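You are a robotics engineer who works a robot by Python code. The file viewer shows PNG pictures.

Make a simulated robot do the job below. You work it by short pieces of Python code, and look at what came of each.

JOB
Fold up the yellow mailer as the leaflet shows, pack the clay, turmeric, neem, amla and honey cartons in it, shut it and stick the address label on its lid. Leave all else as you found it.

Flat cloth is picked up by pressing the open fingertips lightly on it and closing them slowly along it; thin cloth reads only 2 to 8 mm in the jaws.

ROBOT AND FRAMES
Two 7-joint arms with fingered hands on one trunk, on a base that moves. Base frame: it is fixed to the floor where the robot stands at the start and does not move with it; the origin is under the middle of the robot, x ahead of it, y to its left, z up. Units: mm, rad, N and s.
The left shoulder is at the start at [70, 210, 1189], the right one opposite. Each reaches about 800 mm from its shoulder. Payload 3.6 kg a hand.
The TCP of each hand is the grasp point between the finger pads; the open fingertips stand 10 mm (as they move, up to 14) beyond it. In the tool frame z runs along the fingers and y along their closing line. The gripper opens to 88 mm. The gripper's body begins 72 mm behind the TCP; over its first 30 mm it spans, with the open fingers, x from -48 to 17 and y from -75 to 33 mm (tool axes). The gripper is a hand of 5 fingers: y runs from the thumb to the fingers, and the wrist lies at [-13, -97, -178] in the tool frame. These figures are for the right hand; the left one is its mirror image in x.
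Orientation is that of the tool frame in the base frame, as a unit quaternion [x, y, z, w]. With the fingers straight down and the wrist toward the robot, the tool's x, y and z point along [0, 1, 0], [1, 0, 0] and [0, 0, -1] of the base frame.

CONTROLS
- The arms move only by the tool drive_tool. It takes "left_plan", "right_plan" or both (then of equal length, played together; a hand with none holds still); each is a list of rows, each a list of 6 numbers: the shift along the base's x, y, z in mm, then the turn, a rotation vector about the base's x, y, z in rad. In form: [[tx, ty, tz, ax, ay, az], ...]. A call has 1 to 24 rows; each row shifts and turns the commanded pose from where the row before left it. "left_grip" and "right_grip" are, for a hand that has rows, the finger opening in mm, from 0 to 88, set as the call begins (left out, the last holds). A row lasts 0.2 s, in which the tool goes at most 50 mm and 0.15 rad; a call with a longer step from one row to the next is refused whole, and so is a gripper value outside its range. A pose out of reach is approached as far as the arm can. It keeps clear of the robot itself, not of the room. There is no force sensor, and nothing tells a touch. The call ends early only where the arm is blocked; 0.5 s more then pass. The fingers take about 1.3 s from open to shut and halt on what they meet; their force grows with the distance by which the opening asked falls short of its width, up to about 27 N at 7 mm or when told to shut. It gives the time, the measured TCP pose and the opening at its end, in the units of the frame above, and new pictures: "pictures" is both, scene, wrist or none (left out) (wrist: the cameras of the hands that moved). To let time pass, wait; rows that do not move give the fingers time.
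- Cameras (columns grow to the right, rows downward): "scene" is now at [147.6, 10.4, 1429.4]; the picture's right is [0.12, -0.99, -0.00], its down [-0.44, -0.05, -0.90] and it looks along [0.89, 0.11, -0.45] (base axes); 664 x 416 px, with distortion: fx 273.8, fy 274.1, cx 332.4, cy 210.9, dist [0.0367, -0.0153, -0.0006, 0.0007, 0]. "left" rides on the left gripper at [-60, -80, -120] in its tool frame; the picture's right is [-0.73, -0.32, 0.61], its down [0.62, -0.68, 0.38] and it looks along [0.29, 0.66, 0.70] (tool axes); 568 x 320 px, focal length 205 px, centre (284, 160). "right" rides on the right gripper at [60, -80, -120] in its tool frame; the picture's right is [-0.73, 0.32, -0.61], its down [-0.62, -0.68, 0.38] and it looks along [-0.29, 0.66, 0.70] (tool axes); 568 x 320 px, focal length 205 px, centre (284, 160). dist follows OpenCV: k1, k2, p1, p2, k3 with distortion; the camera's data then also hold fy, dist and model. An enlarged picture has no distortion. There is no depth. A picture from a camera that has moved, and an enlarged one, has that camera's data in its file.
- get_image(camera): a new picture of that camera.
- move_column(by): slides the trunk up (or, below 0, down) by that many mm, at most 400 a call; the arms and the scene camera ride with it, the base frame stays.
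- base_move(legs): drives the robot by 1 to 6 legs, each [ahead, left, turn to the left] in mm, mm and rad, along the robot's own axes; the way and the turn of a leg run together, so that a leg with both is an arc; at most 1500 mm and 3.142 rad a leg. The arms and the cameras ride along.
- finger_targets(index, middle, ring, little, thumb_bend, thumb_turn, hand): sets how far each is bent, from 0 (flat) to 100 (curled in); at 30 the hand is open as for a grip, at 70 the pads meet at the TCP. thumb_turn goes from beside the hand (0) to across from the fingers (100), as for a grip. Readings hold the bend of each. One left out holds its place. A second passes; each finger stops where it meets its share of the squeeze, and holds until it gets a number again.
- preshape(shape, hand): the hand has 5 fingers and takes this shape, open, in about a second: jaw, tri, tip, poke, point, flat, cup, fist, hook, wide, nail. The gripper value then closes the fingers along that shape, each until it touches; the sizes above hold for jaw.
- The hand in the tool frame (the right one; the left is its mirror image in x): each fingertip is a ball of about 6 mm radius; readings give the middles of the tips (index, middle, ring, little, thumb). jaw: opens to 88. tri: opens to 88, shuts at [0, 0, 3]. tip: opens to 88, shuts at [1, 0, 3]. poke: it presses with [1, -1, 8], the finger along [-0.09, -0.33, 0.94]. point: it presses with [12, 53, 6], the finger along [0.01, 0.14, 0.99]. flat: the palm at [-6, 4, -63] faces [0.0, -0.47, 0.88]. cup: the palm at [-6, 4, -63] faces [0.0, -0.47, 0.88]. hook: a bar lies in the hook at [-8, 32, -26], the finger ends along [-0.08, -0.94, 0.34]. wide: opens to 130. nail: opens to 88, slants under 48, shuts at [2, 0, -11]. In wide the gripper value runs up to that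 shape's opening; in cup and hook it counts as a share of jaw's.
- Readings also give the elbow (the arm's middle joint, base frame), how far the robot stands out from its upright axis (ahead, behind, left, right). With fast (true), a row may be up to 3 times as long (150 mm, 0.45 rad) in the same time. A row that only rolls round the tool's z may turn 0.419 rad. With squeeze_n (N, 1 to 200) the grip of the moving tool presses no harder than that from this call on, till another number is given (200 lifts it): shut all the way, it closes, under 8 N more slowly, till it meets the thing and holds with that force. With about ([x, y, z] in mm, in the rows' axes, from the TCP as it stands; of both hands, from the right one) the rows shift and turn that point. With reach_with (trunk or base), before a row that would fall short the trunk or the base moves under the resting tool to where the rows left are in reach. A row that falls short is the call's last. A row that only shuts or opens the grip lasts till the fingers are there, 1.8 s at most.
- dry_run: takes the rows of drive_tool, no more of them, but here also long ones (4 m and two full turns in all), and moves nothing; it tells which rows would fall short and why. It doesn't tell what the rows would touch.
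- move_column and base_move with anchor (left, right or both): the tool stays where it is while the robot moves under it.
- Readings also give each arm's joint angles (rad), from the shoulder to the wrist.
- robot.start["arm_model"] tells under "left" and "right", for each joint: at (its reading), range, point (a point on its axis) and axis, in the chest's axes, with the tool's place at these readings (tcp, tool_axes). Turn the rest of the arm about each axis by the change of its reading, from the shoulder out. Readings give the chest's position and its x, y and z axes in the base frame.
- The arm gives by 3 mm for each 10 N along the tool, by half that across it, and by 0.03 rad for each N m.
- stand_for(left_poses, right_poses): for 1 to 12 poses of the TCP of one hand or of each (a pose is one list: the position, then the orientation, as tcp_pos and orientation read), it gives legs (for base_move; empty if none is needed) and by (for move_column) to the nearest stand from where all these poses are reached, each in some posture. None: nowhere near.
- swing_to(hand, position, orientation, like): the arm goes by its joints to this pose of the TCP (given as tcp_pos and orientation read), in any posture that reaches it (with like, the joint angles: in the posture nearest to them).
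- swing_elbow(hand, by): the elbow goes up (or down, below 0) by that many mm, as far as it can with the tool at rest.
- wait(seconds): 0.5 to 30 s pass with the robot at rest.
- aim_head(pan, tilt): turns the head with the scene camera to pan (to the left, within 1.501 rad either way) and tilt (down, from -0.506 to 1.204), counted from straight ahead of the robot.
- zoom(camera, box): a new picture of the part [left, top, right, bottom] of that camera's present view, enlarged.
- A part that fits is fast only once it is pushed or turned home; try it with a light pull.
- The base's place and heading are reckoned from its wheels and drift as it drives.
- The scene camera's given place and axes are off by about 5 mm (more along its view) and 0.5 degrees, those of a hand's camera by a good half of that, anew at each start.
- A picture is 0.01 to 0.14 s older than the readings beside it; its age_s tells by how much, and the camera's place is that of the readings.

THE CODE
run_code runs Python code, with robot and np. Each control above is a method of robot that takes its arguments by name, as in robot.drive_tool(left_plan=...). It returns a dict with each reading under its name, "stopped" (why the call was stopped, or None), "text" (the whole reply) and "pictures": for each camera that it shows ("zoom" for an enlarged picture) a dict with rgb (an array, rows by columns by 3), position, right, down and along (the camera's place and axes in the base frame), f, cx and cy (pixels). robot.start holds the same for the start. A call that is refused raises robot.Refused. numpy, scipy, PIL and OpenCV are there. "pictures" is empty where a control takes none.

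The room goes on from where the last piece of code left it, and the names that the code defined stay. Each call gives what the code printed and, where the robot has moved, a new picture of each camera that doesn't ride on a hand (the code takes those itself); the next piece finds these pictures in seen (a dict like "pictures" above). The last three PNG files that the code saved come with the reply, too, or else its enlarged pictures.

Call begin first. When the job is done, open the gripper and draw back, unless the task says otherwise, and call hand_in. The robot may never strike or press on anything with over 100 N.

Request:
begin()

```text
The code runs in /workdir/runs/start0.
t: 0.0
left_tcp_pos: [544.7, 164.4, 1148.0]
left_orientation: [0.707, 0.707, 0.0, 0.0]
left_grip_width: 87.9
left_shape: jaw
left_bend: [30.0, 30.0, 30.0, 30.0, 30.0, 97.0]
left_fingertips: [[-4.8, 49.1, 1.8], [8.3, 50.0, 3.0], [23.0, 50.3, 0.0], [35.9, 48.1, -15.9], [0.2, -49.9, 1.5]]
left_joint angles: [1.95, 0.824, -1.6, 1.876, 1.326, -1.412, 1.073]
left_elbow: [284.0, 416.7, 1270.0]
right_tcp_pos: [456.3, -339.3, 1123.6]
right_orientation: [0.707, 0.707, -0.001, 0.0]
right_grip_width: 87.7
right_shape: jaw
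right_bend: [30.0, 30.0, 30.0, 30.0, 30.0, 97.0]
right_fingertips: [[5.6, 49.2, 2.0], [-9.1, 50.9, 2.5], [-23.0, 50.6, -0.5], [-36.2, 48.6, -16.9], [-0.1, -50.0, 2.0]]
right_joint angles: [-0.019, 1.958, 0.194, 2.14, -1.573, 0.984, -2.405]
right_elbow: [99.3, -491.0, 1308.4]
trunk travel left (down, up): [-725.0, 215.0]
robot x, y, heading: [-4.6, 1.4, 0.002]
stands out: [608.0, 267.0, 479.0, 570.0]
chest position: [2.5, -1.2, 1188.7]
chest axes: [[1.0, 0.0, -0.0023], [0.0, 1.0, 0.0005], [0.0023, -0.0005, 1.0]]
head pan, tilt: [0.119, 0.461]
at 0 s; pictures: scene
```

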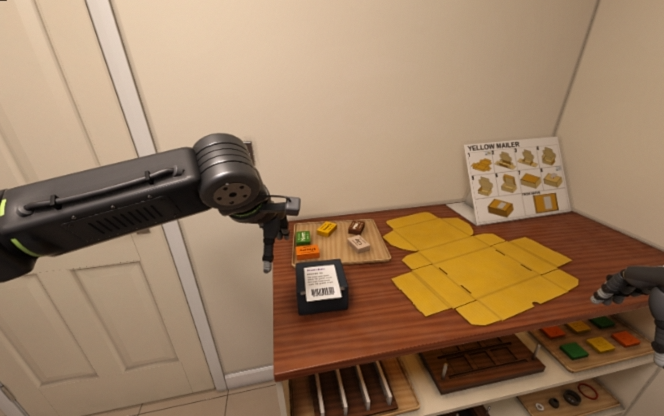

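```python
import json
print({k:(v if k not in('pictures','text') else '') for k,v in robot.start.items()})
from PIL import Image
def save(p,name,scale=1):
    im=Image.fromarray(p['rgb'])
    if scale!=1: im=im.resize((int(im.width*scale),int(im.height*scale)),Image.LANCZOS)
    im.save(name)
r=robot.zoom(camera='scene',box=[455,130,585,230]); z1=r['pictures']['zoom']; save(z1,'z1.png')
print(z1['rgb'].shape,{k:v for k,v in z1.items() if k!='rgb'})
r=robot.zoom(camera='scene',box=[280,205,410,320]); z2=r['pictures']['zoom']; save(z2,'z2.png')
r=robot.zoom(camera='scene',box=[375,200,590,335]); z3=r['pictures']['zoom']; save(z3,'z3.png')
```

```text
{'stopped': None, 'text': '', 't': 0.0, 'left_tcp_pos': [544.7, 164.4, 1148.0], 'left_orientation': [0.707, 0.707, 0.0, 0.0], 'left_grip_width': 87.9, 'left_shape': 'jaw', 'left_bend': [30.0, 30.0, 30.0, 30.0, 30.0, 97.0], 'left_fingertips': [[-4.8, 49.1, 1.8], [8.3, 50.0, 3.0], [23.0, 50.3, 0.0], [35.9, 48.1, -15.9], [0.2, -49.9, 1.5]], 'left_joint angles': [1.95, 0.824, -1.6, 1.876, 1.326, -1.412, 1.073], 'left_elbow': [284.0, 416.7, 1270.0], 'right_tcp_pos': [456.3, -339.3, 1123.6], 'right_orientation': [0.707, 0.707, -0.001, 0.0], 'right_grip_width': 87.7, 'right_shape': 'jaw', 'right_bend': [30.0, 30.0, 30.0, 30.0, 30.0, 97.0], 'right_fingertips': [[5.6, 49.2, 2.0], [-9.1, 50.9, 2.5], [-23.0, 50.6, -0.5], [-36.2, 48.6, -16.9], [-0.1, -50.0, 2.0]], 'right_joint angles': [-0.019, 1.958, 0.194, 2.14, -1.573, 0.984, -2.405], 'right_elbow': [99.3, -491.0, 1308.4], 'trunk travel left (down, up)': [-725.0, 215.0], 'robot x, y, heading': [-4.6, 1.4, 0.002], 'stands out': [608.0, 267.0, 479.0, 570.0], 'chest position': [2.5, -1.2, 1188.7], 'chest axes': [[1.0, 0.0, -0.0023], [0.0, 1.0, 0.0005], [0.0023, -0.0005, 1.0]], 'head pan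, tilt': [0.119, 0.461], 'pictures': '', 'arm_model': {'left': {'at': [1.94953, 0.82432, -1.59959, 1.87623, 1.3268, -1.41232, 1.07408], 'range': [[-1.15192, 2.96706], [-0.40143, 2.56563], [-2.56563, 2.56563], [0.03491, 2.51327], [-2.86234, 2.86234], [-1.41372, 1.41372], [-3.00197, 3.00197]], 'point': [[67.2, 143.0, 0.2], [67.2, 210.9, 0.2], [125.2, 278.5, 23.4], [280.7, 416.4, 84.7], [348.1, 350.0, 108.7], [441.3, 178.1, 140.3], [474.5, 178.1, 96.5]], 'axis': [[0.0, -1.0, 0.0005], [-0.372, 0.0005, 0.9282], [-0.6303, -0.7343, -0.2522], [0.3521, 0.0191, -0.9357], [-0.4704, 0.868, -0.1593], [-0.7001, -0.4769, -0.5314], [-0.6048, 0.0004, 0.7964]], 'slides': [False, False, False, False, False, False, False], 'tcp': [538.8, 165.4, -37.2], 'tool_axes': [[-0.0001, 1.0, -0.0005], [1.0, 0.0001, 0.0037], [0.0037, -0.0005, -1.0]]}, 'right': {'at': [-0.01955, 1.95756, 0.19373, 2.13908, -1.57237, 0.98506, -2.40524], 'range': [[-1.15192, 2.96706], [-0.40143, 2.56563], [-2.56563, 2.56563], [0.03491, 2.51327], [-2.86234, 2.86234], [-1.41372, 1.41372], [-3.00197, 3.00197]], 'point': [[67.2, -141.7, 0.4], [67.2, -209.7, 0.4], [67.8, -294.9, 35.2], [97.9, -491.6, 120.9], [190.4, -461.0, 126.5], [354.0, -350.2, 113.2], [387.3, -350.2, 69.4]], 'axis': [[0.0, -1.0, 0.0005], [-0.9999, 0.0, 0.0172], [0.0065, -0.926, 0.3776], [-0.1769, 0.3706, 0.9118], [0.826, 0.5596, -0.0672], [-0.5348, 0.7407, -0.4066], [0.6047, -0.0005, -0.7964]], 'slides': [False, False, False, False, False, False, False], 'tcp': [451.5, -337.7, -64.3], 'tool_axes': [[0.0, 1.0, -0.0007], [1.0, 0.0, 0.0036], [0.0036, -0.0007, -1.0]]}}}
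(415, 664, 3) {'position': array([ 147.6,   10.4, 1429.4]), 'right': array([ 1.177e-01, -9.930e-01, -8.000e-04]), 'down': array([-0.443 , -0.0518, -0.895 ]), 'along': array([ 0.8888,  0.1057, -0.446 ]), 'f': 1149.4, 'cx': -441.8, 'cy': 335.4, 'age_s': 0.046}
at 0 s; pictures: z1.png, z2.png, z3.png
```

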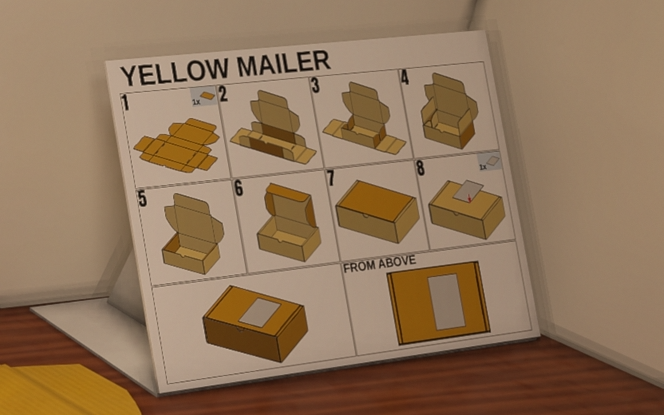

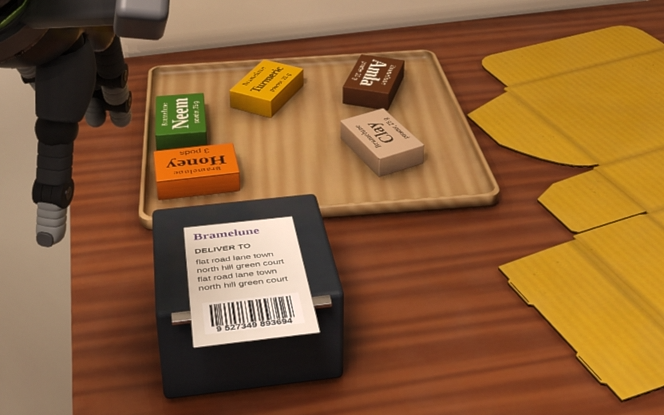

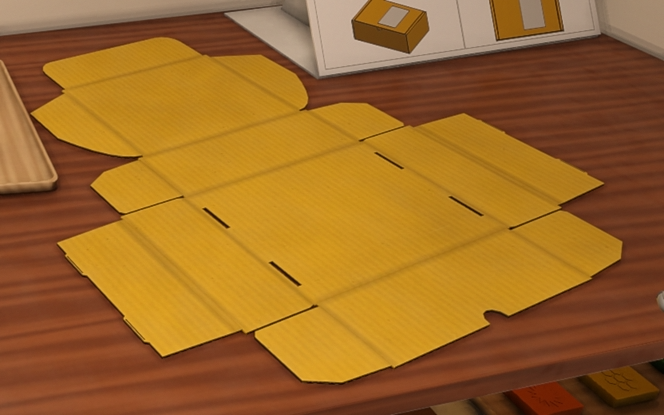

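```python
r=robot.zoom(camera='scene',box=[466,146,518,178]); save(r['pictures']['zoom'],'z1.png',1.5)
r=robot.zoom(camera='scene',box=[512,142,564,174]); save(r['pictures']['zoom'],'z2.png',1.5)
r=robot.zoom(camera='scene',box=[470,168,522,200]); save(r['pictures']['zoom'],'z3.png',1.5)
```

```text
at 0 s; pictures: z1.png, z2.png, z3.png
```

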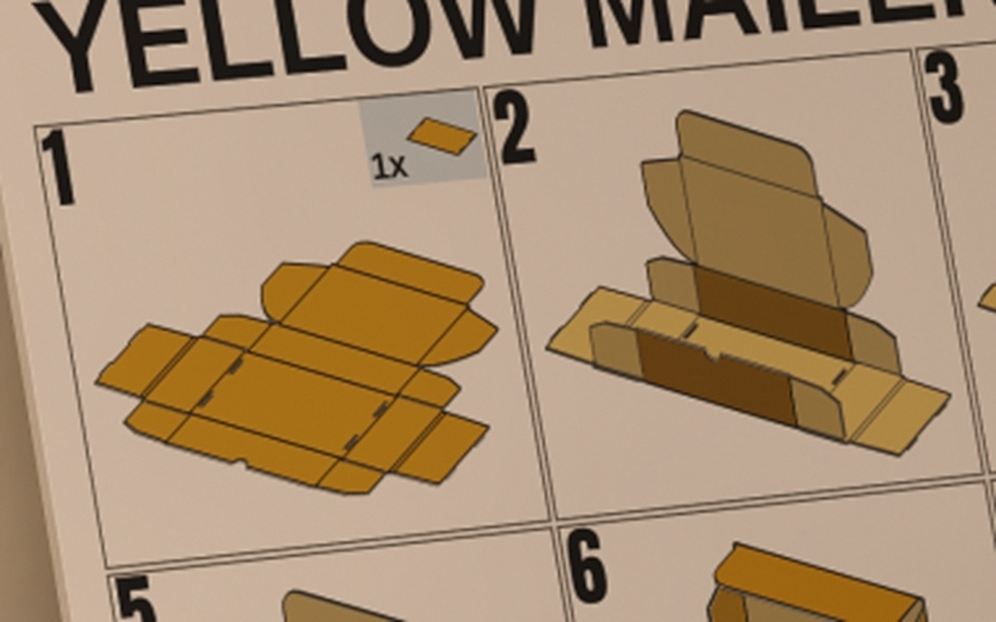

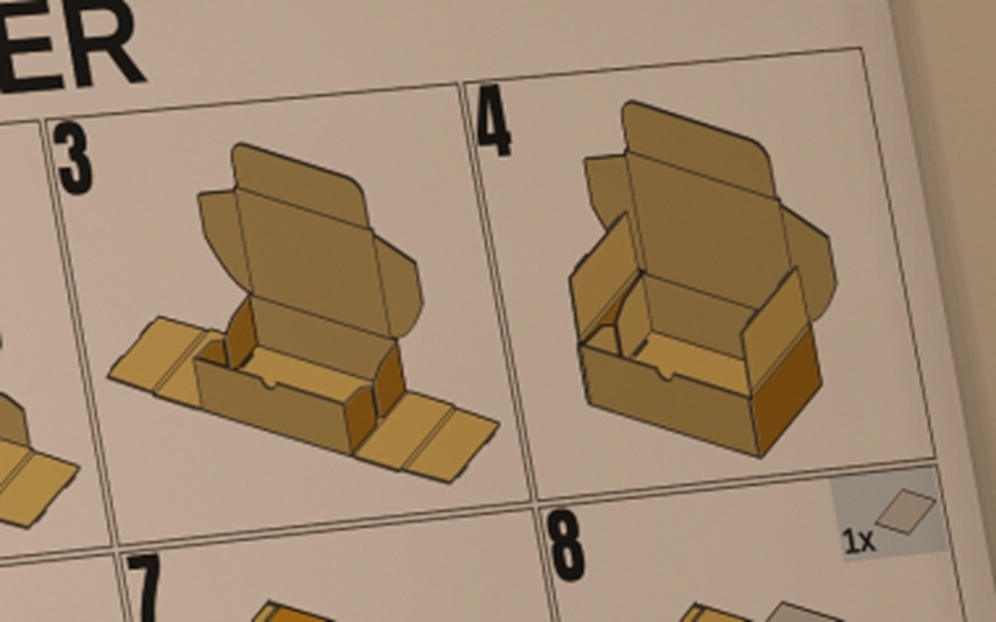

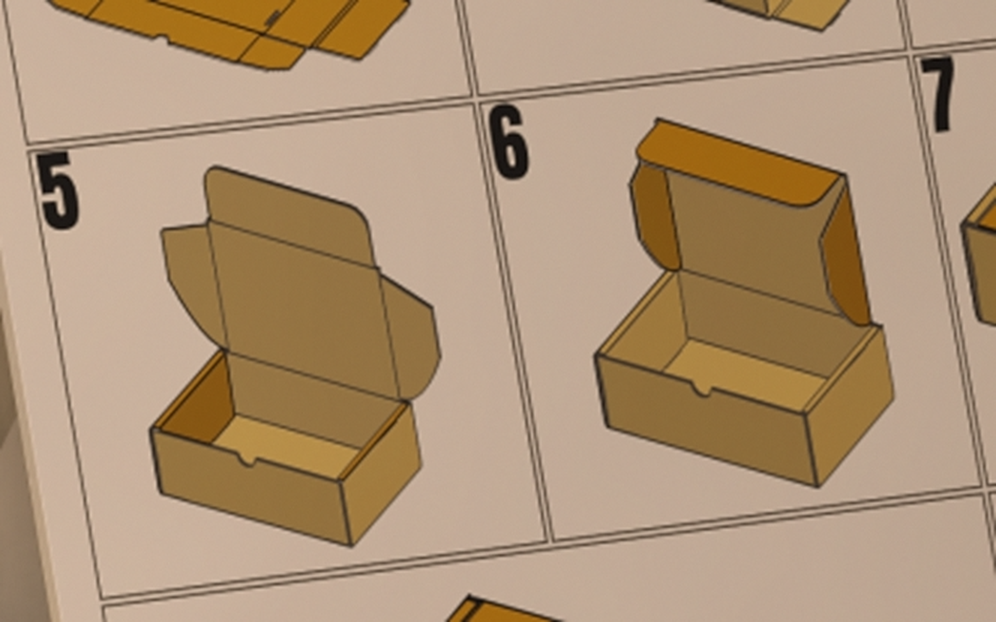

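```python
r=robot.zoom(camera='scene',box=[516,164,568,196]); save(r['pictures']['zoom'],'z1.png',1.5)
r=robot.zoom(camera='scene',box=[520,188,572,220]); save(r['pictures']['zoom'],'z2.png',1.5)
r=robot.zoom(camera='scene',box=[474,192,526,224]); save(r['pictures']['zoom'],'z3.png',1.5)
```

```text
at 0 s; pictures: z1.png, z2.png, z3.png
```

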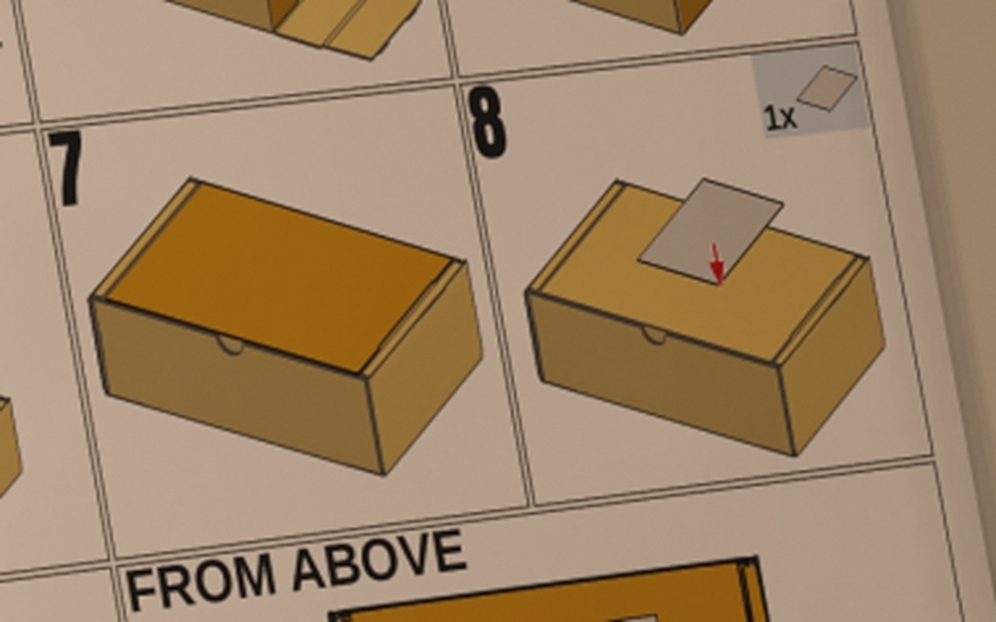

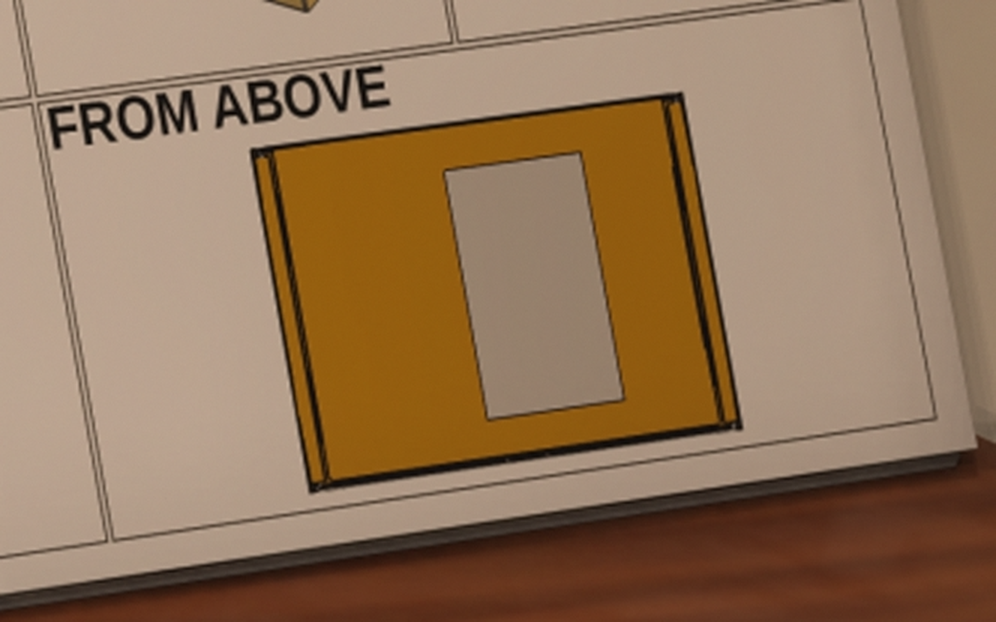

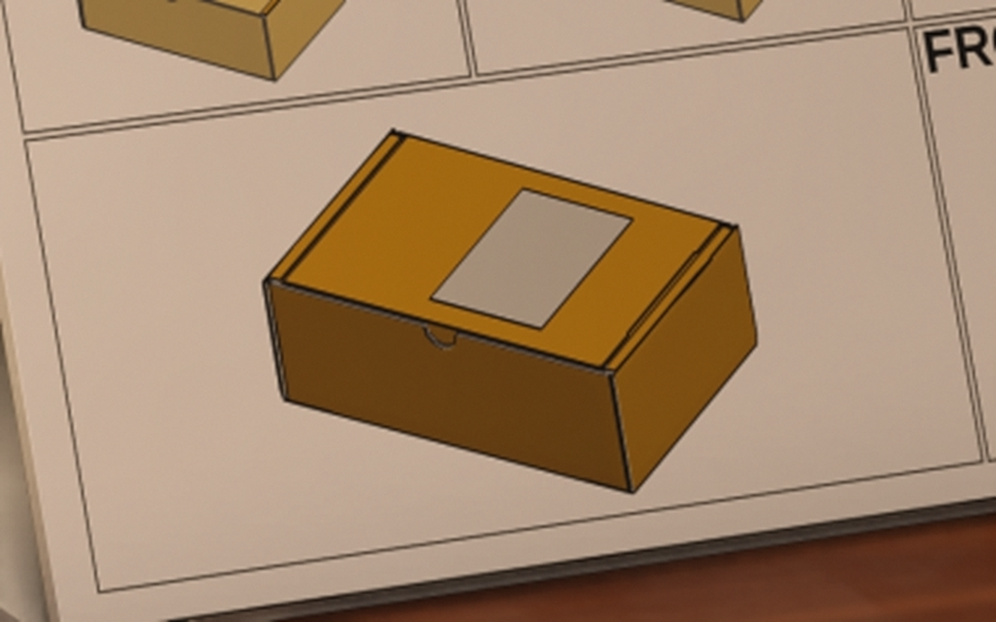

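```python
import cv2, time
from scipy.spatial.transform import Rotation as Rot
np.set_printoptions(precision=3,suppress=True,linewidth=160)
def ray(p,u,v):
    f=p['f']; fy=p.get('fy',f)
    if p.get('dist') is not None:
        K=np.array([[f,0,p['cx']],[0,fy,p['cy']],[0,0,1.]])
        x,y=cv2.undistortPoints(np.array([[[u,v]]],float),K,np.array(p['dist'],float))[0,0]
    else: x,y=(u-p['cx'])/f,(v-p['cy'])/fy
    d=np.array(p['right'])*x+np.array(p['down'])*y+np.array(p['along'])
    return np.array(p['position'],float),d/np.linalg.norm(d)
def onz(p,u,v,z):
    o,d=ray(p,u,v); return o+d*(z-o[2])/d[2]
def proj(p,X):
    X=np.atleast_2d(np.array(X,float))-np.array(p['position'])
    c=np.c_[X@np.array(p['right']),X@np.array(p['down']),X@np.array(p['along'])]
    f=p['f']; fy=p.get('fy',f)
    K=np.array([[f,0,p['cx']],[0,fy,p['cy']],[0,0,1.]])
    d=np.array(p['dist'],float) if p.get('dist') is not None else np.zeros(5)
    return cv2.projectPoints(c,np.zeros(3),np.zeros(3),K,d)[0][:,0]
def tri(obs):
    A=np.zeros((3,3));b=np.zeros(3);rs=[]
    for p,u,v in obs:
        o,d=ray(p,u,v);M=np.eye(3)-np.outer(d,d);A+=M;b+=M@o;rs.append((o,M))
    X=np.linalg.solve(A,b)
    return X,[round(float(np.linalg.norm(M@(X-o))),1) for o,M in rs]
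def pic(c):
    r=robot.get_image(camera=c); return r['pictures'][c]
def zoom(c,box):
    return robot.zoom(camera=c,box=[int(b) for b in box])['pictures']['zoom']
s0=pic('scene'); print({k:v for k,v in s0.items() if k!='rgb'})
l0=pic('left'); r0=pic('right'); print({k:v for k,v in l0.items() if k!='rgb'})
save(l0,'a.png',1.5);save(r0,'b.png',1.5)
```

```text
{'position': array([ 147.6,   10.4, 1429.4]), 'right': array([ 0.118, -0.993, -0.001]), 'down': array([-0.443, -0.052, -0.895]), 'along': array([ 0.889,  0.106, -0.446]), 'f': 273.8, 'cx': 332.4, 'cy': 210.9, 'fy': 274.1, 'dist': array([ 0.037, -0.015, -0.001,  0.001,  0.   ]), 'model': 'radial', 'age_s': 0.046}
{'position': array([ 464.7,  104.9, 1269. ]), 'right': array([-0.325, -0.726, -0.607]), 'down': array([-0.683,  0.624, -0.381]), 'along': array([ 0.655,  0.29 , -0.698]), 'f': 205.1, 'cx': 284.0, 'cy': 160.0, 'age_s': 0.048}
at 0 s; pictures: a.png, b.png
```

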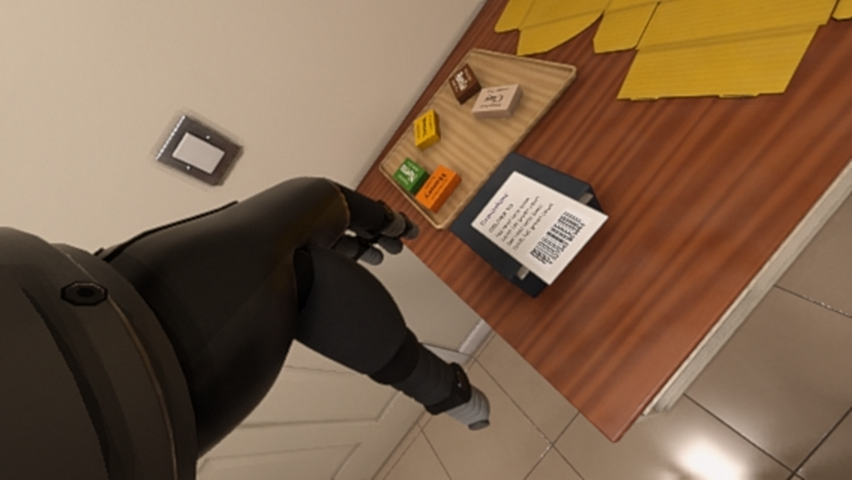

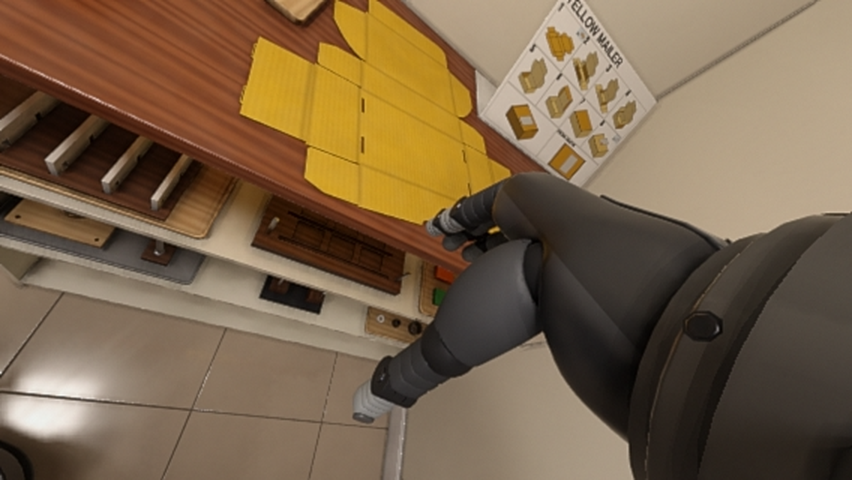

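```python
print(tri([(z3,57,245),(l0,617/1.5,98/1.5),(r0,259/1.5,37/1.5)]))
print(tri([(z3,163,356),(l0,785/1.5,92/1.5),(r0,239/1.5,113/1.5)]))
print('label',tri([(z2,184,225),(l0,471/1.5,224/1.5)]),tri([(z2,291,216),(l0,515/1.5,171/1.5)]),tri([(z2,319,333),(l0,608/1.5,216/1.5)]),tri([(z2,194,348),(l0,549/1.5,284/1.5)]))
print('table corner',tri([(s0,275,380),(l0,613/1.5,442/1.5)]))
```

```text
(array([756.854, -71.716, 925.646]), [8.3, 5.5, 3.7])
(array([ 633.569, -140.934,  927.554]), [8.1, 5.5, 3.7])
label (array([711.821, 157.728, 976.201]), [5.3, 5.3]) (array([738.835,  79.885, 969.332]), [2.9, 2.9]) (array([612.938,  48.58 , 978.107]), [3.5, 3.5]) (array([590.28 , 125.544, 980.292]), [5.5, 5.5])
table corner (array([468.533, 170.341, 893.196]), [8.3, 8.3])
at 0 s; pictures: none, as the robot has not moved
```

```python
from PIL import ImageDraw
def rectify(p,z,xr,yr,s=1.5,grid=50,name=None):
    # image up = +x, image left=+y
    H=int((xr[1]-xr[0])*s);W=int((yr[1]-yr[0])*s)
    jj,ii=np.meshgrid(np.arange(W),np.arange(H))
    X=np.c_[(xr[1]-ii/s).ravel(),(yr[1]-jj/s).ravel(),np.full(H*W,z)]
    c=X-np.array(p['position']); c=np.c_[c@p['right'],c@p['down'],c@p['along']]
    x=c[:,0]/c[:,2];y=c[:,1]/c[:,2]
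    if p.get('dist') is not None:
        k1,k2,p1,p2,k3=p['dist'];r2=x*x+y*y;k=1+k1*r2+k2*r2**2+k3*r2**3
        x,y=x*k+2*p1*x*y+p2*(r2+2*x*x),y*k+p1*(r2+2*y*y)+2*p2*x*y
    u=x*p['f']+p['cx'];v=y*p.get('fy',p['f'])+p['cy'];u[c[:,2]<=0]=-10
    im=cv2.remap(p['rgb'],u.reshape(H,W).astype('f4'),v.reshape(H,W).astype('f4'),cv2.INTER_CUBIC)
    im=Image.fromarray(im);d=ImageDraw.Draw(im,'RGBA')
    if grid:
        for gx in range(int(np.ceil(xr[0]/grid))*grid,int(xr[1])+1,grid):
            d.line([(0,(xr[1]-gx)*s),(W,(xr[1]-gx)*s)],fill=(0,255,255,70));d.text((2,(xr[1]-gx)*s),str(gx),fill=(255,255,255,255))
        for gy in range(int(np.ceil(yr[0]/grid))*grid,int(yr[1])+1,grid):
            d.line([((yr[1]-gy)*s,0),((yr[1]-gy)*s,H)],fill=(0,255,255,70));d.text(((yr[1]-gy)*s+2,2),str(gy),fill=(255,255,255,255))
    if name: im.save(name)
    return im
rectify(s0,925,(400,1200),(-800,300),1.0,100,'a.png')
rectify(z3,925,(450,1150),(-650,0),1.4,50,'b.png')
```

```text
at 0 s; pictures: a.png, b.png
```

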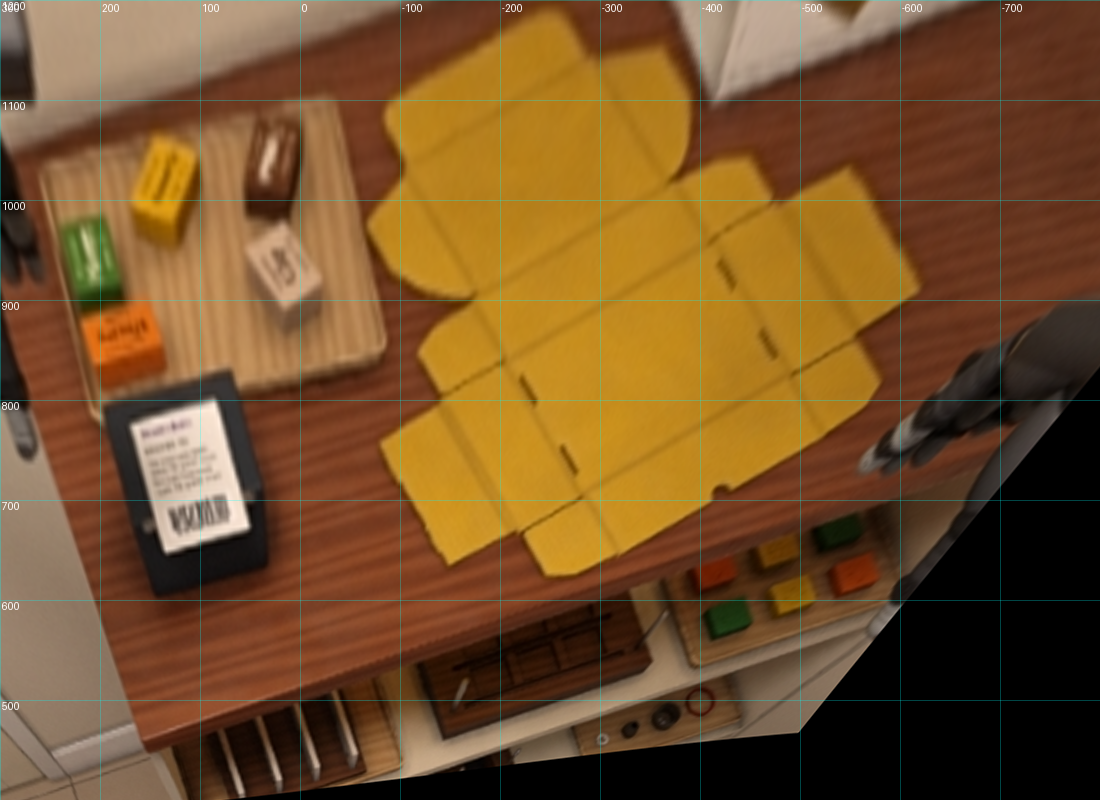

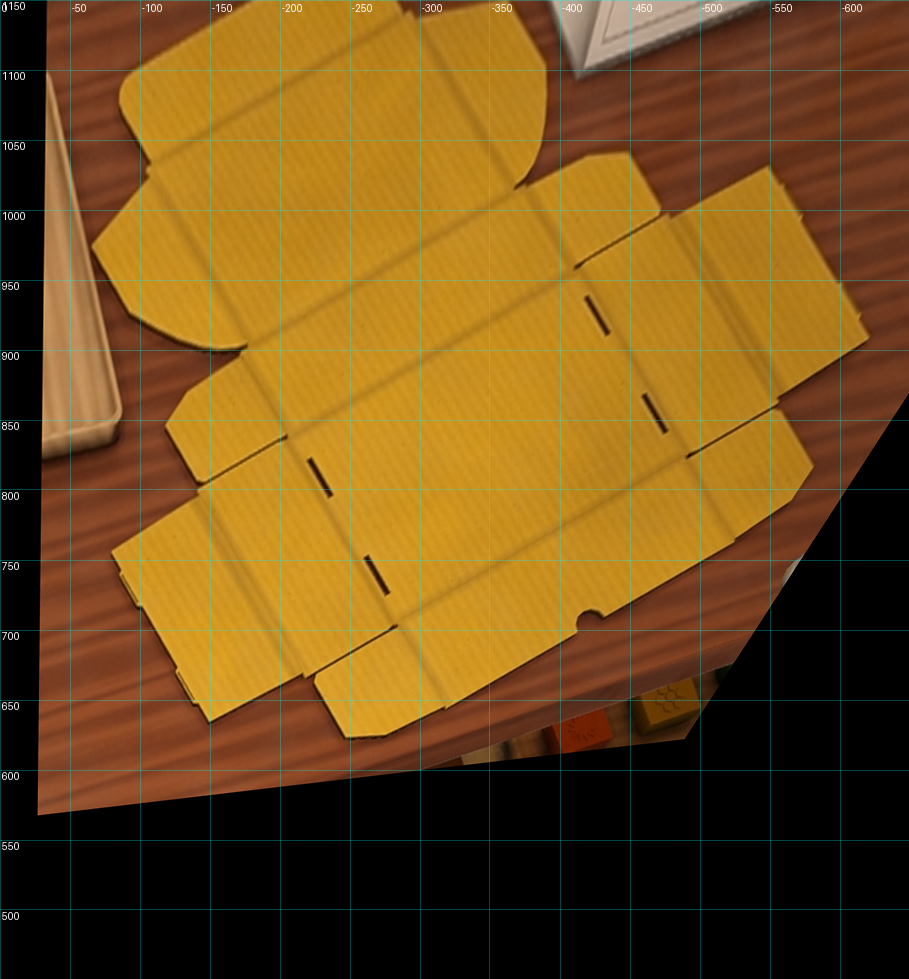

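```python
r=robot.aim_head(pan=-0.3,tilt=1.2); s1=r['pictures']['scene']; save(s1,'a.png',1.5)
r=robot.aim_head(pan=-1.1,tilt=0.6); s2=r['pictures']['scene']; save(s2,'b.png',1.5)
r=robot.aim_head(pan=-0.35,tilt=0.6); s3=r['pictures']['scene']; save(s3,'c.png',1.5)
print(r['text'])
```

```text
t: 4.5
left_tcp_pos: [544.7, 164.2, 1147.9]
left_orientation: [0.707, 0.707, 0.0, -0.001]
left_grip_width: 87.9
left_shape: jaw
left_bend: [30.0, 30.0, 30.0, 30.0, 30.0, 97.0]
left_fingertips: [[-4.8, 49.1, 1.8], [8.3, 50.0, 3.0], [23.0, 50.3, 0.0], [35.9, 48.1, -15.9], [0.2, -49.9, 1.5]]
left_joint angles: [1.95, 0.824, -1.599, 1.876, 1.326, -1.414, 1.073]
left_elbow: [285.3, 420.6, 1275.4]
right_tcp_pos: [456.5, -339.0, 1123.8]
right_orientation: [0.707, 0.707, 0.0, -0.001]
right_grip_width: 87.7
right_shape: jaw
right_bend: [30.0, 30.0, 30.0, 30.0, 30.0, 97.0]
right_fingertips: [[5.6, 49.2, 2.0], [-9.1, 50.9, 2.5], [-23.0, 50.6, -0.5], [-36.2, 48.6, -16.9], [-0.1, -50.0, 2.0]]
right_joint angles: [-0.023, 1.96, 0.197, 2.138, -1.569, 0.984, -2.405]
right_elbow: [99.3, -491.0, 1308.4]
trunk travel left (down, up): [-725.0, 215.0]
robot x, y, heading: [-4.6, 1.4, 0.002]
stands out: [608.0, 267.0, 479.0, 570.0]
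chest position: [2.4, -1.3, 1188.7]
chest axes: [[1.0, 0.0, -0.0023], [0.0, 1.0, 0.0006], [0.0023, -0.0006, 1.0]]
head pan, tilt: [-0.351, 0.599]
at 5 s; pictures: scene, a.png, b.png, c.png
```

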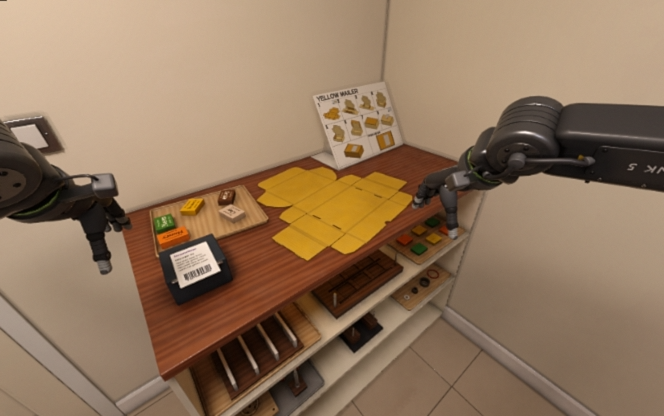

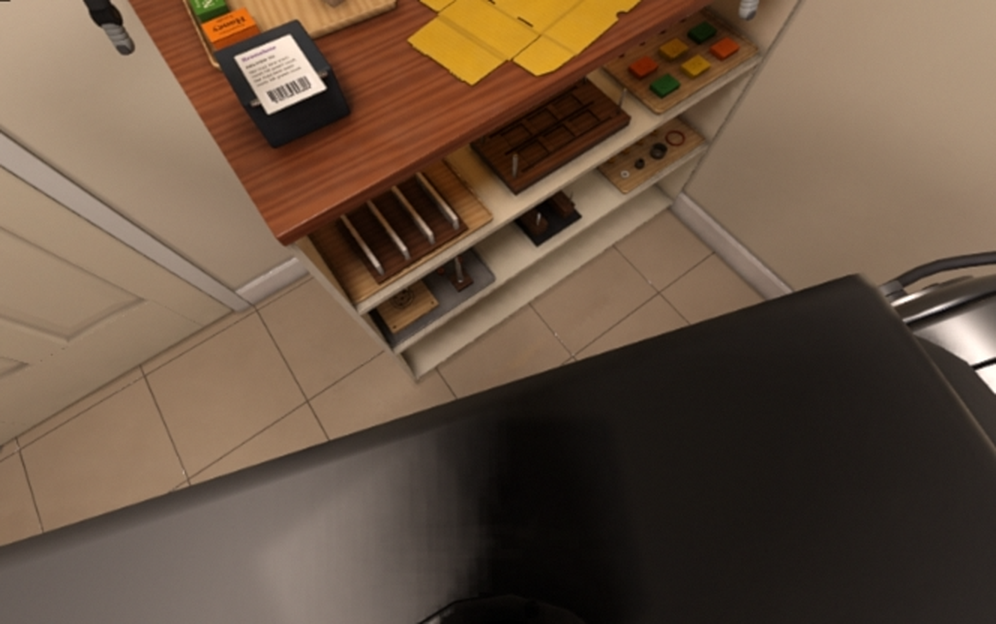

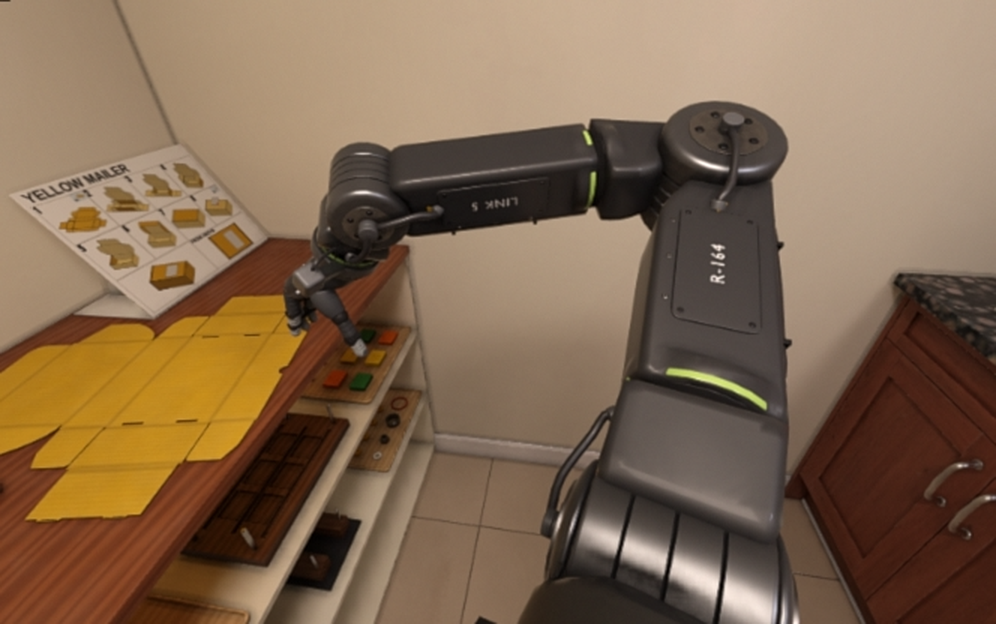

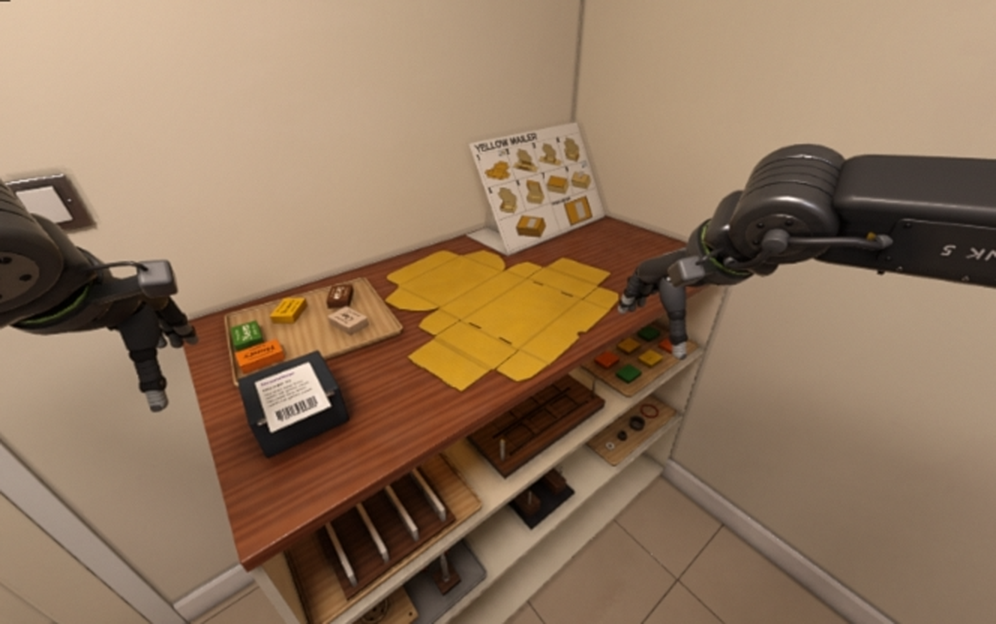

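```python
for n,p,u,v,z in [('tab FL',s3,243/1.5,563/1.5,925),('tab BL',s3,187/1.5,322/1.5,925),('tab BR',s3,608/1.5,216/1.5,925),('tab FR',s2,410/1.5,243/1.5,925),('tabBR',s2,272/1.5,237/1.5,925),
   ('skirt',s2,437/1.5,453/1.5,0),('skirt',s2,560/1.5,466/1.5,0),('skirt',s3,665/1.5,476/1.5,0),('skirt',s3,860/1.5,623/1.5,0),('cab foot',s1,420/1.5,380/1.5,0),('cab foot',s1,672/1.5,205/1.5,0),('other cab',s2,790/1.5,497/1.5,0),('other cab',s2,895/1.5,277/1.5,900)]:
    print(n,onz(p,u,v,z))
print({k:v for k,v in s3.items() if k!='rgb'})
```

```text
tab FL [452.381 157.52  925.   ]
tab BL [1010.647  326.747  925.   ]
tab BR [1230.602 -810.975  925.   ]
tab FR [ 813.706 -933.828  925.   ]
tabBR [1190.054 -781.286  925.   ]
skirt [ 808.215 -926.866    0.   ]
skirt [  339.111 -1099.419     0.   ]
skirt [ 831.997 -971.158   -0.   ]
skirt [  248.713 -1183.398     0.   ]
cab foot [473.513 146.935   0.   ]
cab foot [ 864.328 -968.571    0.   ]
other cab [ -454.017 -1367.257     0.   ]
other cab [ -372.805 -1367.585   900.   ]
{'position': array([ 139.1,  -32.2, 1416.5]), 'right': array([-0.344, -0.939,  0.   ]), 'down': array([-0.531,  0.194, -0.825]), 'along': array([ 0.774, -0.283, -0.566]), 'f': 273.8, 'cx': 332.4, 'cy': 210.9, 'fy': 274.1, 'dist': array([ 0.037, -0.015, -0.001,  0.001,  0.   ]), 'model': 'radial', 'age_s': 0.03}
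at 5 s; pictures: none, as the robot has not moved
```

```python
KEYS=['t','left_tcp_pos','left_orientation','right_tcp_pos','right_orientation','left_elbow','right_elbow','stands out','robot x, y, heading','stopped']
def show(r,keys=KEYS):
    print({k:r.get(k) for k in keys})
r=robot.drive_tool(right_plan=[[-10,30,0,0,0,0]]*4,left_plan=[[-25,15,0,0,0,0]]*4); show(r)
r=robot.swing_elbow(hand='right',by=-120); show(r); print(r['text'])
```

```text
{'t': 6.8, 'left_tcp_pos': [441.9, 225.5, 1151.2], 'left_orientation': [0.707, 0.707, 0.0, 0.0], 'right_tcp_pos': [415.7, -218.6, 1124.4], 'right_orientation': [0.707, 0.707, -0.001, 0.0], 'left_elbow': [179.7, 477.2, 1295.2], 'right_elbow': [131.4, -441.3, 1384.1], 'stands out': [507.0, 267.0, 547.0, 517.0], 'robot x, y, heading': [-4.6, 1.4, 0.002], 'stopped': None}
{'t': 8.3, 'left_tcp_pos': [441.4, 224.4, 1149.9], 'left_orientation': [0.707, 0.707, 0.0, -0.001], 'right_tcp_pos': [415.7, -218.3, 1124.3], 'right_orientation': [0.707, 0.707, -0.001, 0.0], 'left_elbow': [181.4, 477.3, 1297.6], 'right_elbow': [183.1, -488.6, 1267.4], 'stands out': [507.0, 267.0, 547.0, 552.0], 'robot x, y, heading': [-4.6, 1.4, 0.002], 'stopped': None}
t: 8.3
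left_tcp_pos: [441.4, 224.4, 1149.9]
left_orientation: [0.707, 0.707, 0.0, -0.001]
left_grip_width: 87.9
left_shape: jaw
left_bend: [30.0, 30.0, 30.0, 30.0, 30.0, 97.0]
left_fingertips: [[-4.8, 49.1, 1.8], [8.3, 50.0, 3.0], [23.0, 50.3, 0.0], [35.9, 48.1, -15.9], [0.2, -49.9, 1.5]]
left_joint angles: [2.421, 1.138, -1.997, 2.258, 1.482, -1.332, 1.114]
left_elbow: [181.4, 477.3, 1297.6]
right_tcp_pos: [415.7, -218.3, 1124.3]
right_orientation: [0.707, 0.707, -0.001, 0.0]
right_grip_width: 87.7
right_shape: jaw
right_bend: [30.0, 30.0, 30.0, 30.0, 30.0, 97.0]
right_fingertips: [[5.6, 49.2, 2.0], [-9.1, 50.9, 2.5], [-23.0, 50.6, -0.5], [-36.2, 48.6, -16.9], [-0.1, -50.0, 2.0]]
right_joint angles: [-0.908, 1.93, 1.318, 2.4, -1.744, 1.407, -1.939]
right_elbow: [183.1, -488.6, 1267.4]
trunk travel left (down, up): [-725.0, 215.0]
robot x, y, heading: [-4.6, 1.4, 0.002]
stands out: [507.0, 267.0, 547.0, 552.0]
chest position: [2.2, -1.8, 1189.7]
chest axes: [[1.0, -0.0001, -0.0021], [0.0001, 1.0, 0.0002], [0.0021, -0.0002, 1.0]]
head pan, tilt: [-0.351, 0.599]
at 8 s; pictures: scene
```

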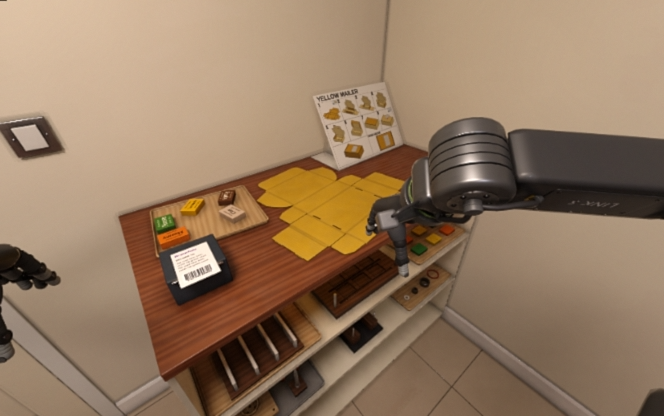

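```python
r=robot.move_column(by=120); show(r)
r=robot.base_move(legs=[[0,0,0.319],[60,-500,0]]); show(r)
r=robot.aim_head(pan=0,tilt=0.8); s4=r['pictures']['scene']; print(r['text'])
```

```text
{'t': 10.2, 'left_tcp_pos': [441.9, 226.1, 1269.7], 'left_orientation': [0.707, 0.707, 0.0, 0.0], 'right_tcp_pos': [416.4, -219.0, 1242.8], 'right_orientation': [0.707, 0.707, -0.001, -0.002], 'left_elbow': [179.6, 479.7, 1418.1], 'right_elbow': [181.4, -489.3, 1385.5], 'stands out': [507.0, 267.0, 547.0, 552.0], 'robot x, y, heading': [-4.6, 1.4, 0.002], 'stopped': None}
{'t': 14.8, 'left_tcp_pos': [566.6, -111.6, 1271.2], 'left_orientation': [0.58, 0.815, 0.0, -0.001], 'right_tcp_pos': [685.9, -537.7, 1244.2], 'right_orientation': [0.58, 0.815, 0.0, -0.001], 'left_elbow': [237.8, 45.6, 1417.0], 'right_elbow': [553.6, -867.3, 1385.6], 'stands out': [507.0, 267.0, 546.0, 553.0], 'robot x, y, heading': [222.5, -464.4, 0.335], 'stopped': None}
t: 16.1
left_tcp_pos: [566.8, -109.0, 1271.9]
left_orientation: [0.58, 0.815, -0.001, 0.0]
left_grip_width: 87.9
left_shape: jaw
left_bend: [30.0, 30.0, 30.0, 30.0, 30.0, 97.0]
left_fingertips: [[-4.8, 49.1, 1.8], [8.3, 50.0, 3.0], [23.0, 50.3, 0.0], [35.9, 48.1, -15.9], [0.2, -49.9, 1.5]]
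left_joint angles: [2.429, 1.138, -2.004, 2.257, 1.487, -1.33, 1.11]
left_elbow: [237.8, 45.6, 1417.0]
right_tcp_pos: [686.5, -537.8, 1245.1]
right_orientation: [0.58, 0.815, -0.001, -0.001]
right_grip_width: 87.7
right_shape: jaw
right_bend: [30.0, 30.0, 30.0, 30.0, 30.0, 97.0]
right_fingertips: [[5.6, 49.2, 2.0], [-9.1, 50.9, 2.5], [-23.0, 50.6, -0.5], [-36.2, 48.6, -16.9], [-0.1, -50.0, 2.0]]
right_joint angles: [-0.92, 1.929, 1.333, 2.396, -1.742, 1.412, -1.944]
right_elbow: [553.6, -867.3, 1385.6]
trunk travel left (down, up): [-845.0, 95.0]
robot x, y, heading: [222.5, -464.5, 0.335]
stands out: [507.0, 267.0, 547.0, 552.0]
chest position: [224.8, -465.6, 1309.2]
chest axes: [[0.9448, 0.3277, -0.002], [-0.3277, 0.9448, 0.0001], [0.0019, 0.0005, 1.0]]
head pan, tilt: [-0.002, 0.799]
at 16 s; pictures: scene
```

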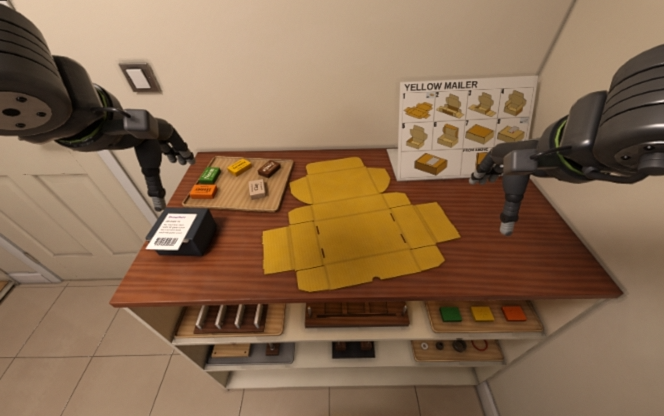

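```python
FT=[]
for b in [0,10,20,30,40,50,60,70,80,90,100]:
    r=robot.finger_targets(hand='right',index=b,middle=b,ring=b,little=b,thumb_bend=0,thumb_turn=0)
    FT.append((r['right_bend'],r['right_fingertips'])); print(r['right_bend'],r['right_fingertips'])
r=robot.finger_targets(hand='right',index=0,middle=0,ring=0,little=0)
TH=[]
for tt in [0,33,66,100]:
  for b in ([0,30,60,100] if tt in(0,66) else [100,60,30,0]):
    r=robot.finger_targets(hand='right',thumb_bend=b,thumb_turn=tt)
    TH.append((r['right_bend'],r['right_fingertips'])); print(r['right_bend'][4:],r['right_fingertips'][4])
```

```text
[15.0, 1.0, 0.0, 14.0, 7.0, 52.0] [[8.5, 65.7, -6.6], [-8.9, 88.0, -15.1], [-27.1, 82.2, -20.1], [-41.7, 56.1, -21.3], [56.7, -60.5, -22.7]]
[10.0, 10.0, 10.0, 8.0, 0.0, 7.0] [[7.8, 70.2, -10.7], [-8.9, 77.9, -6.3], [-26.5, 72.6, -11.8], [-41.8, 60.1, -25.5], [89.1, -39.6, -72.6]]
[22.0, 20.0, 20.0, 19.0, 2.0, 0.0] [[5.8, 57.7, -3.2], [-8.9, 63.9, 0.3], [-25.2, 62.3, -5.4], [-38.7, 54.1, -20.8], [90.3, -38.2, -74.8]]
[31.0, 30.0, 30.0, 29.0, 2.0, 0.0] [[5.3, 48.4, 3.5], [-9.4, 50.4, 3.2], [-24.0, 51.3, 0.3], [-37.3, 48.1, -17.6], [90.3, -38.2, -74.8]]
[31.0, 40.0, 40.0, 41.0, 2.0, 0.0] [[5.3, 48.4, 3.5], [-9.9, 38.9, 3.1], [-23.4, 39.6, 0.2], [-36.0, 37.5, -11.3], [90.3, -38.2, -74.8]]
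[50.0, 50.0, 50.0, 48.0, 2.0, 0.0] [[5.3, 27.8, 3.4], [-9.5, 28.1, 3.0], [-22.6, 28.8, 0.5], [-36.1, 31.3, -9.6], [90.3, -38.2, -74.8]]
[60.0, 60.0, 60.0, 59.0, 2.0, 0.0] [[5.4, 16.7, 3.3], [-10.0, 17.2, 3.2], [-22.9, 18.5, 1.1], [-35.2, 19.7, -10.2], [90.3, -38.2, -74.8]]
[70.0, 70.0, 70.0, 68.0, 2.0, 0.0] [[5.2, 6.0, 3.5], [-10.3, 6.3, 2.9], [-23.0, 6.7, -0.3], [-33.7, 9.8, -10.8], [90.3, -38.2, -74.8]]
[78.0, 80.0, 80.0, 77.0, 2.0, 0.0] [[3.5, -8.3, -7.9], [-8.5, -7.7, -13.7], [-20.7, -9.9, -15.8], [-35.5, -4.3, -17.5], [90.3, -38.2, -74.8]]
[90.0, 90.0, 91.0, 88.0, 2.0, 0.0] [[2.7, -13.3, -32.4], [-7.2, -11.5, -33.1], [-19.9, -13.2, -37.4], [-27.5, -12.3, -35.9], [90.3, -38.2, -74.8]]
[100.0, 100.0, 100.0, 97.0, 2.0, 0.0] [[5.0, -4.1, -48.6], [-8.8, -6.1, -48.0], [-20.6, -7.1, -52.8], [-27.9, -10.5, -52.4], [90.3, -38.2, -74.8]]
[1.0, 0.0] [90.3, -38.2, -74.8]
[34.0, 2.0] [91.0, -23.4, -66.9]
[41.0, 13.0] [80.2, 4.8, -55.0]
[99.0, 4.0] [32.7, 36.3, -43.0]
[99.0, 6.0] [32.3, 33.8, -38.8]
[60.0, 28.0] [67.6, -9.3, -26.8]
[29.0, 31.0] [74.3, -39.6, -32.4]
[8.0, 34.0] [75.2, -54.6, -41.3]
[6.0, 66.0] [42.4, -65.2, -15.5]
[32.0, 68.0] [42.1, -50.8, -7.1]
[32.0, 75.0] [39.0, -27.9, -1.1]
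[94.0, 40.0] [28.6, 21.3, -17.3]
[99.0, 6.0] [30.2, 35.2, -40.9]
[63.0, 35.0] [56.1, -15.1, -13.7]
[32.0, 91.0] [12.3, -51.1, 1.5]
[9.0, 98.0] [1.7, -64.5, -4.9]
at 49 s; pictures: scene
```

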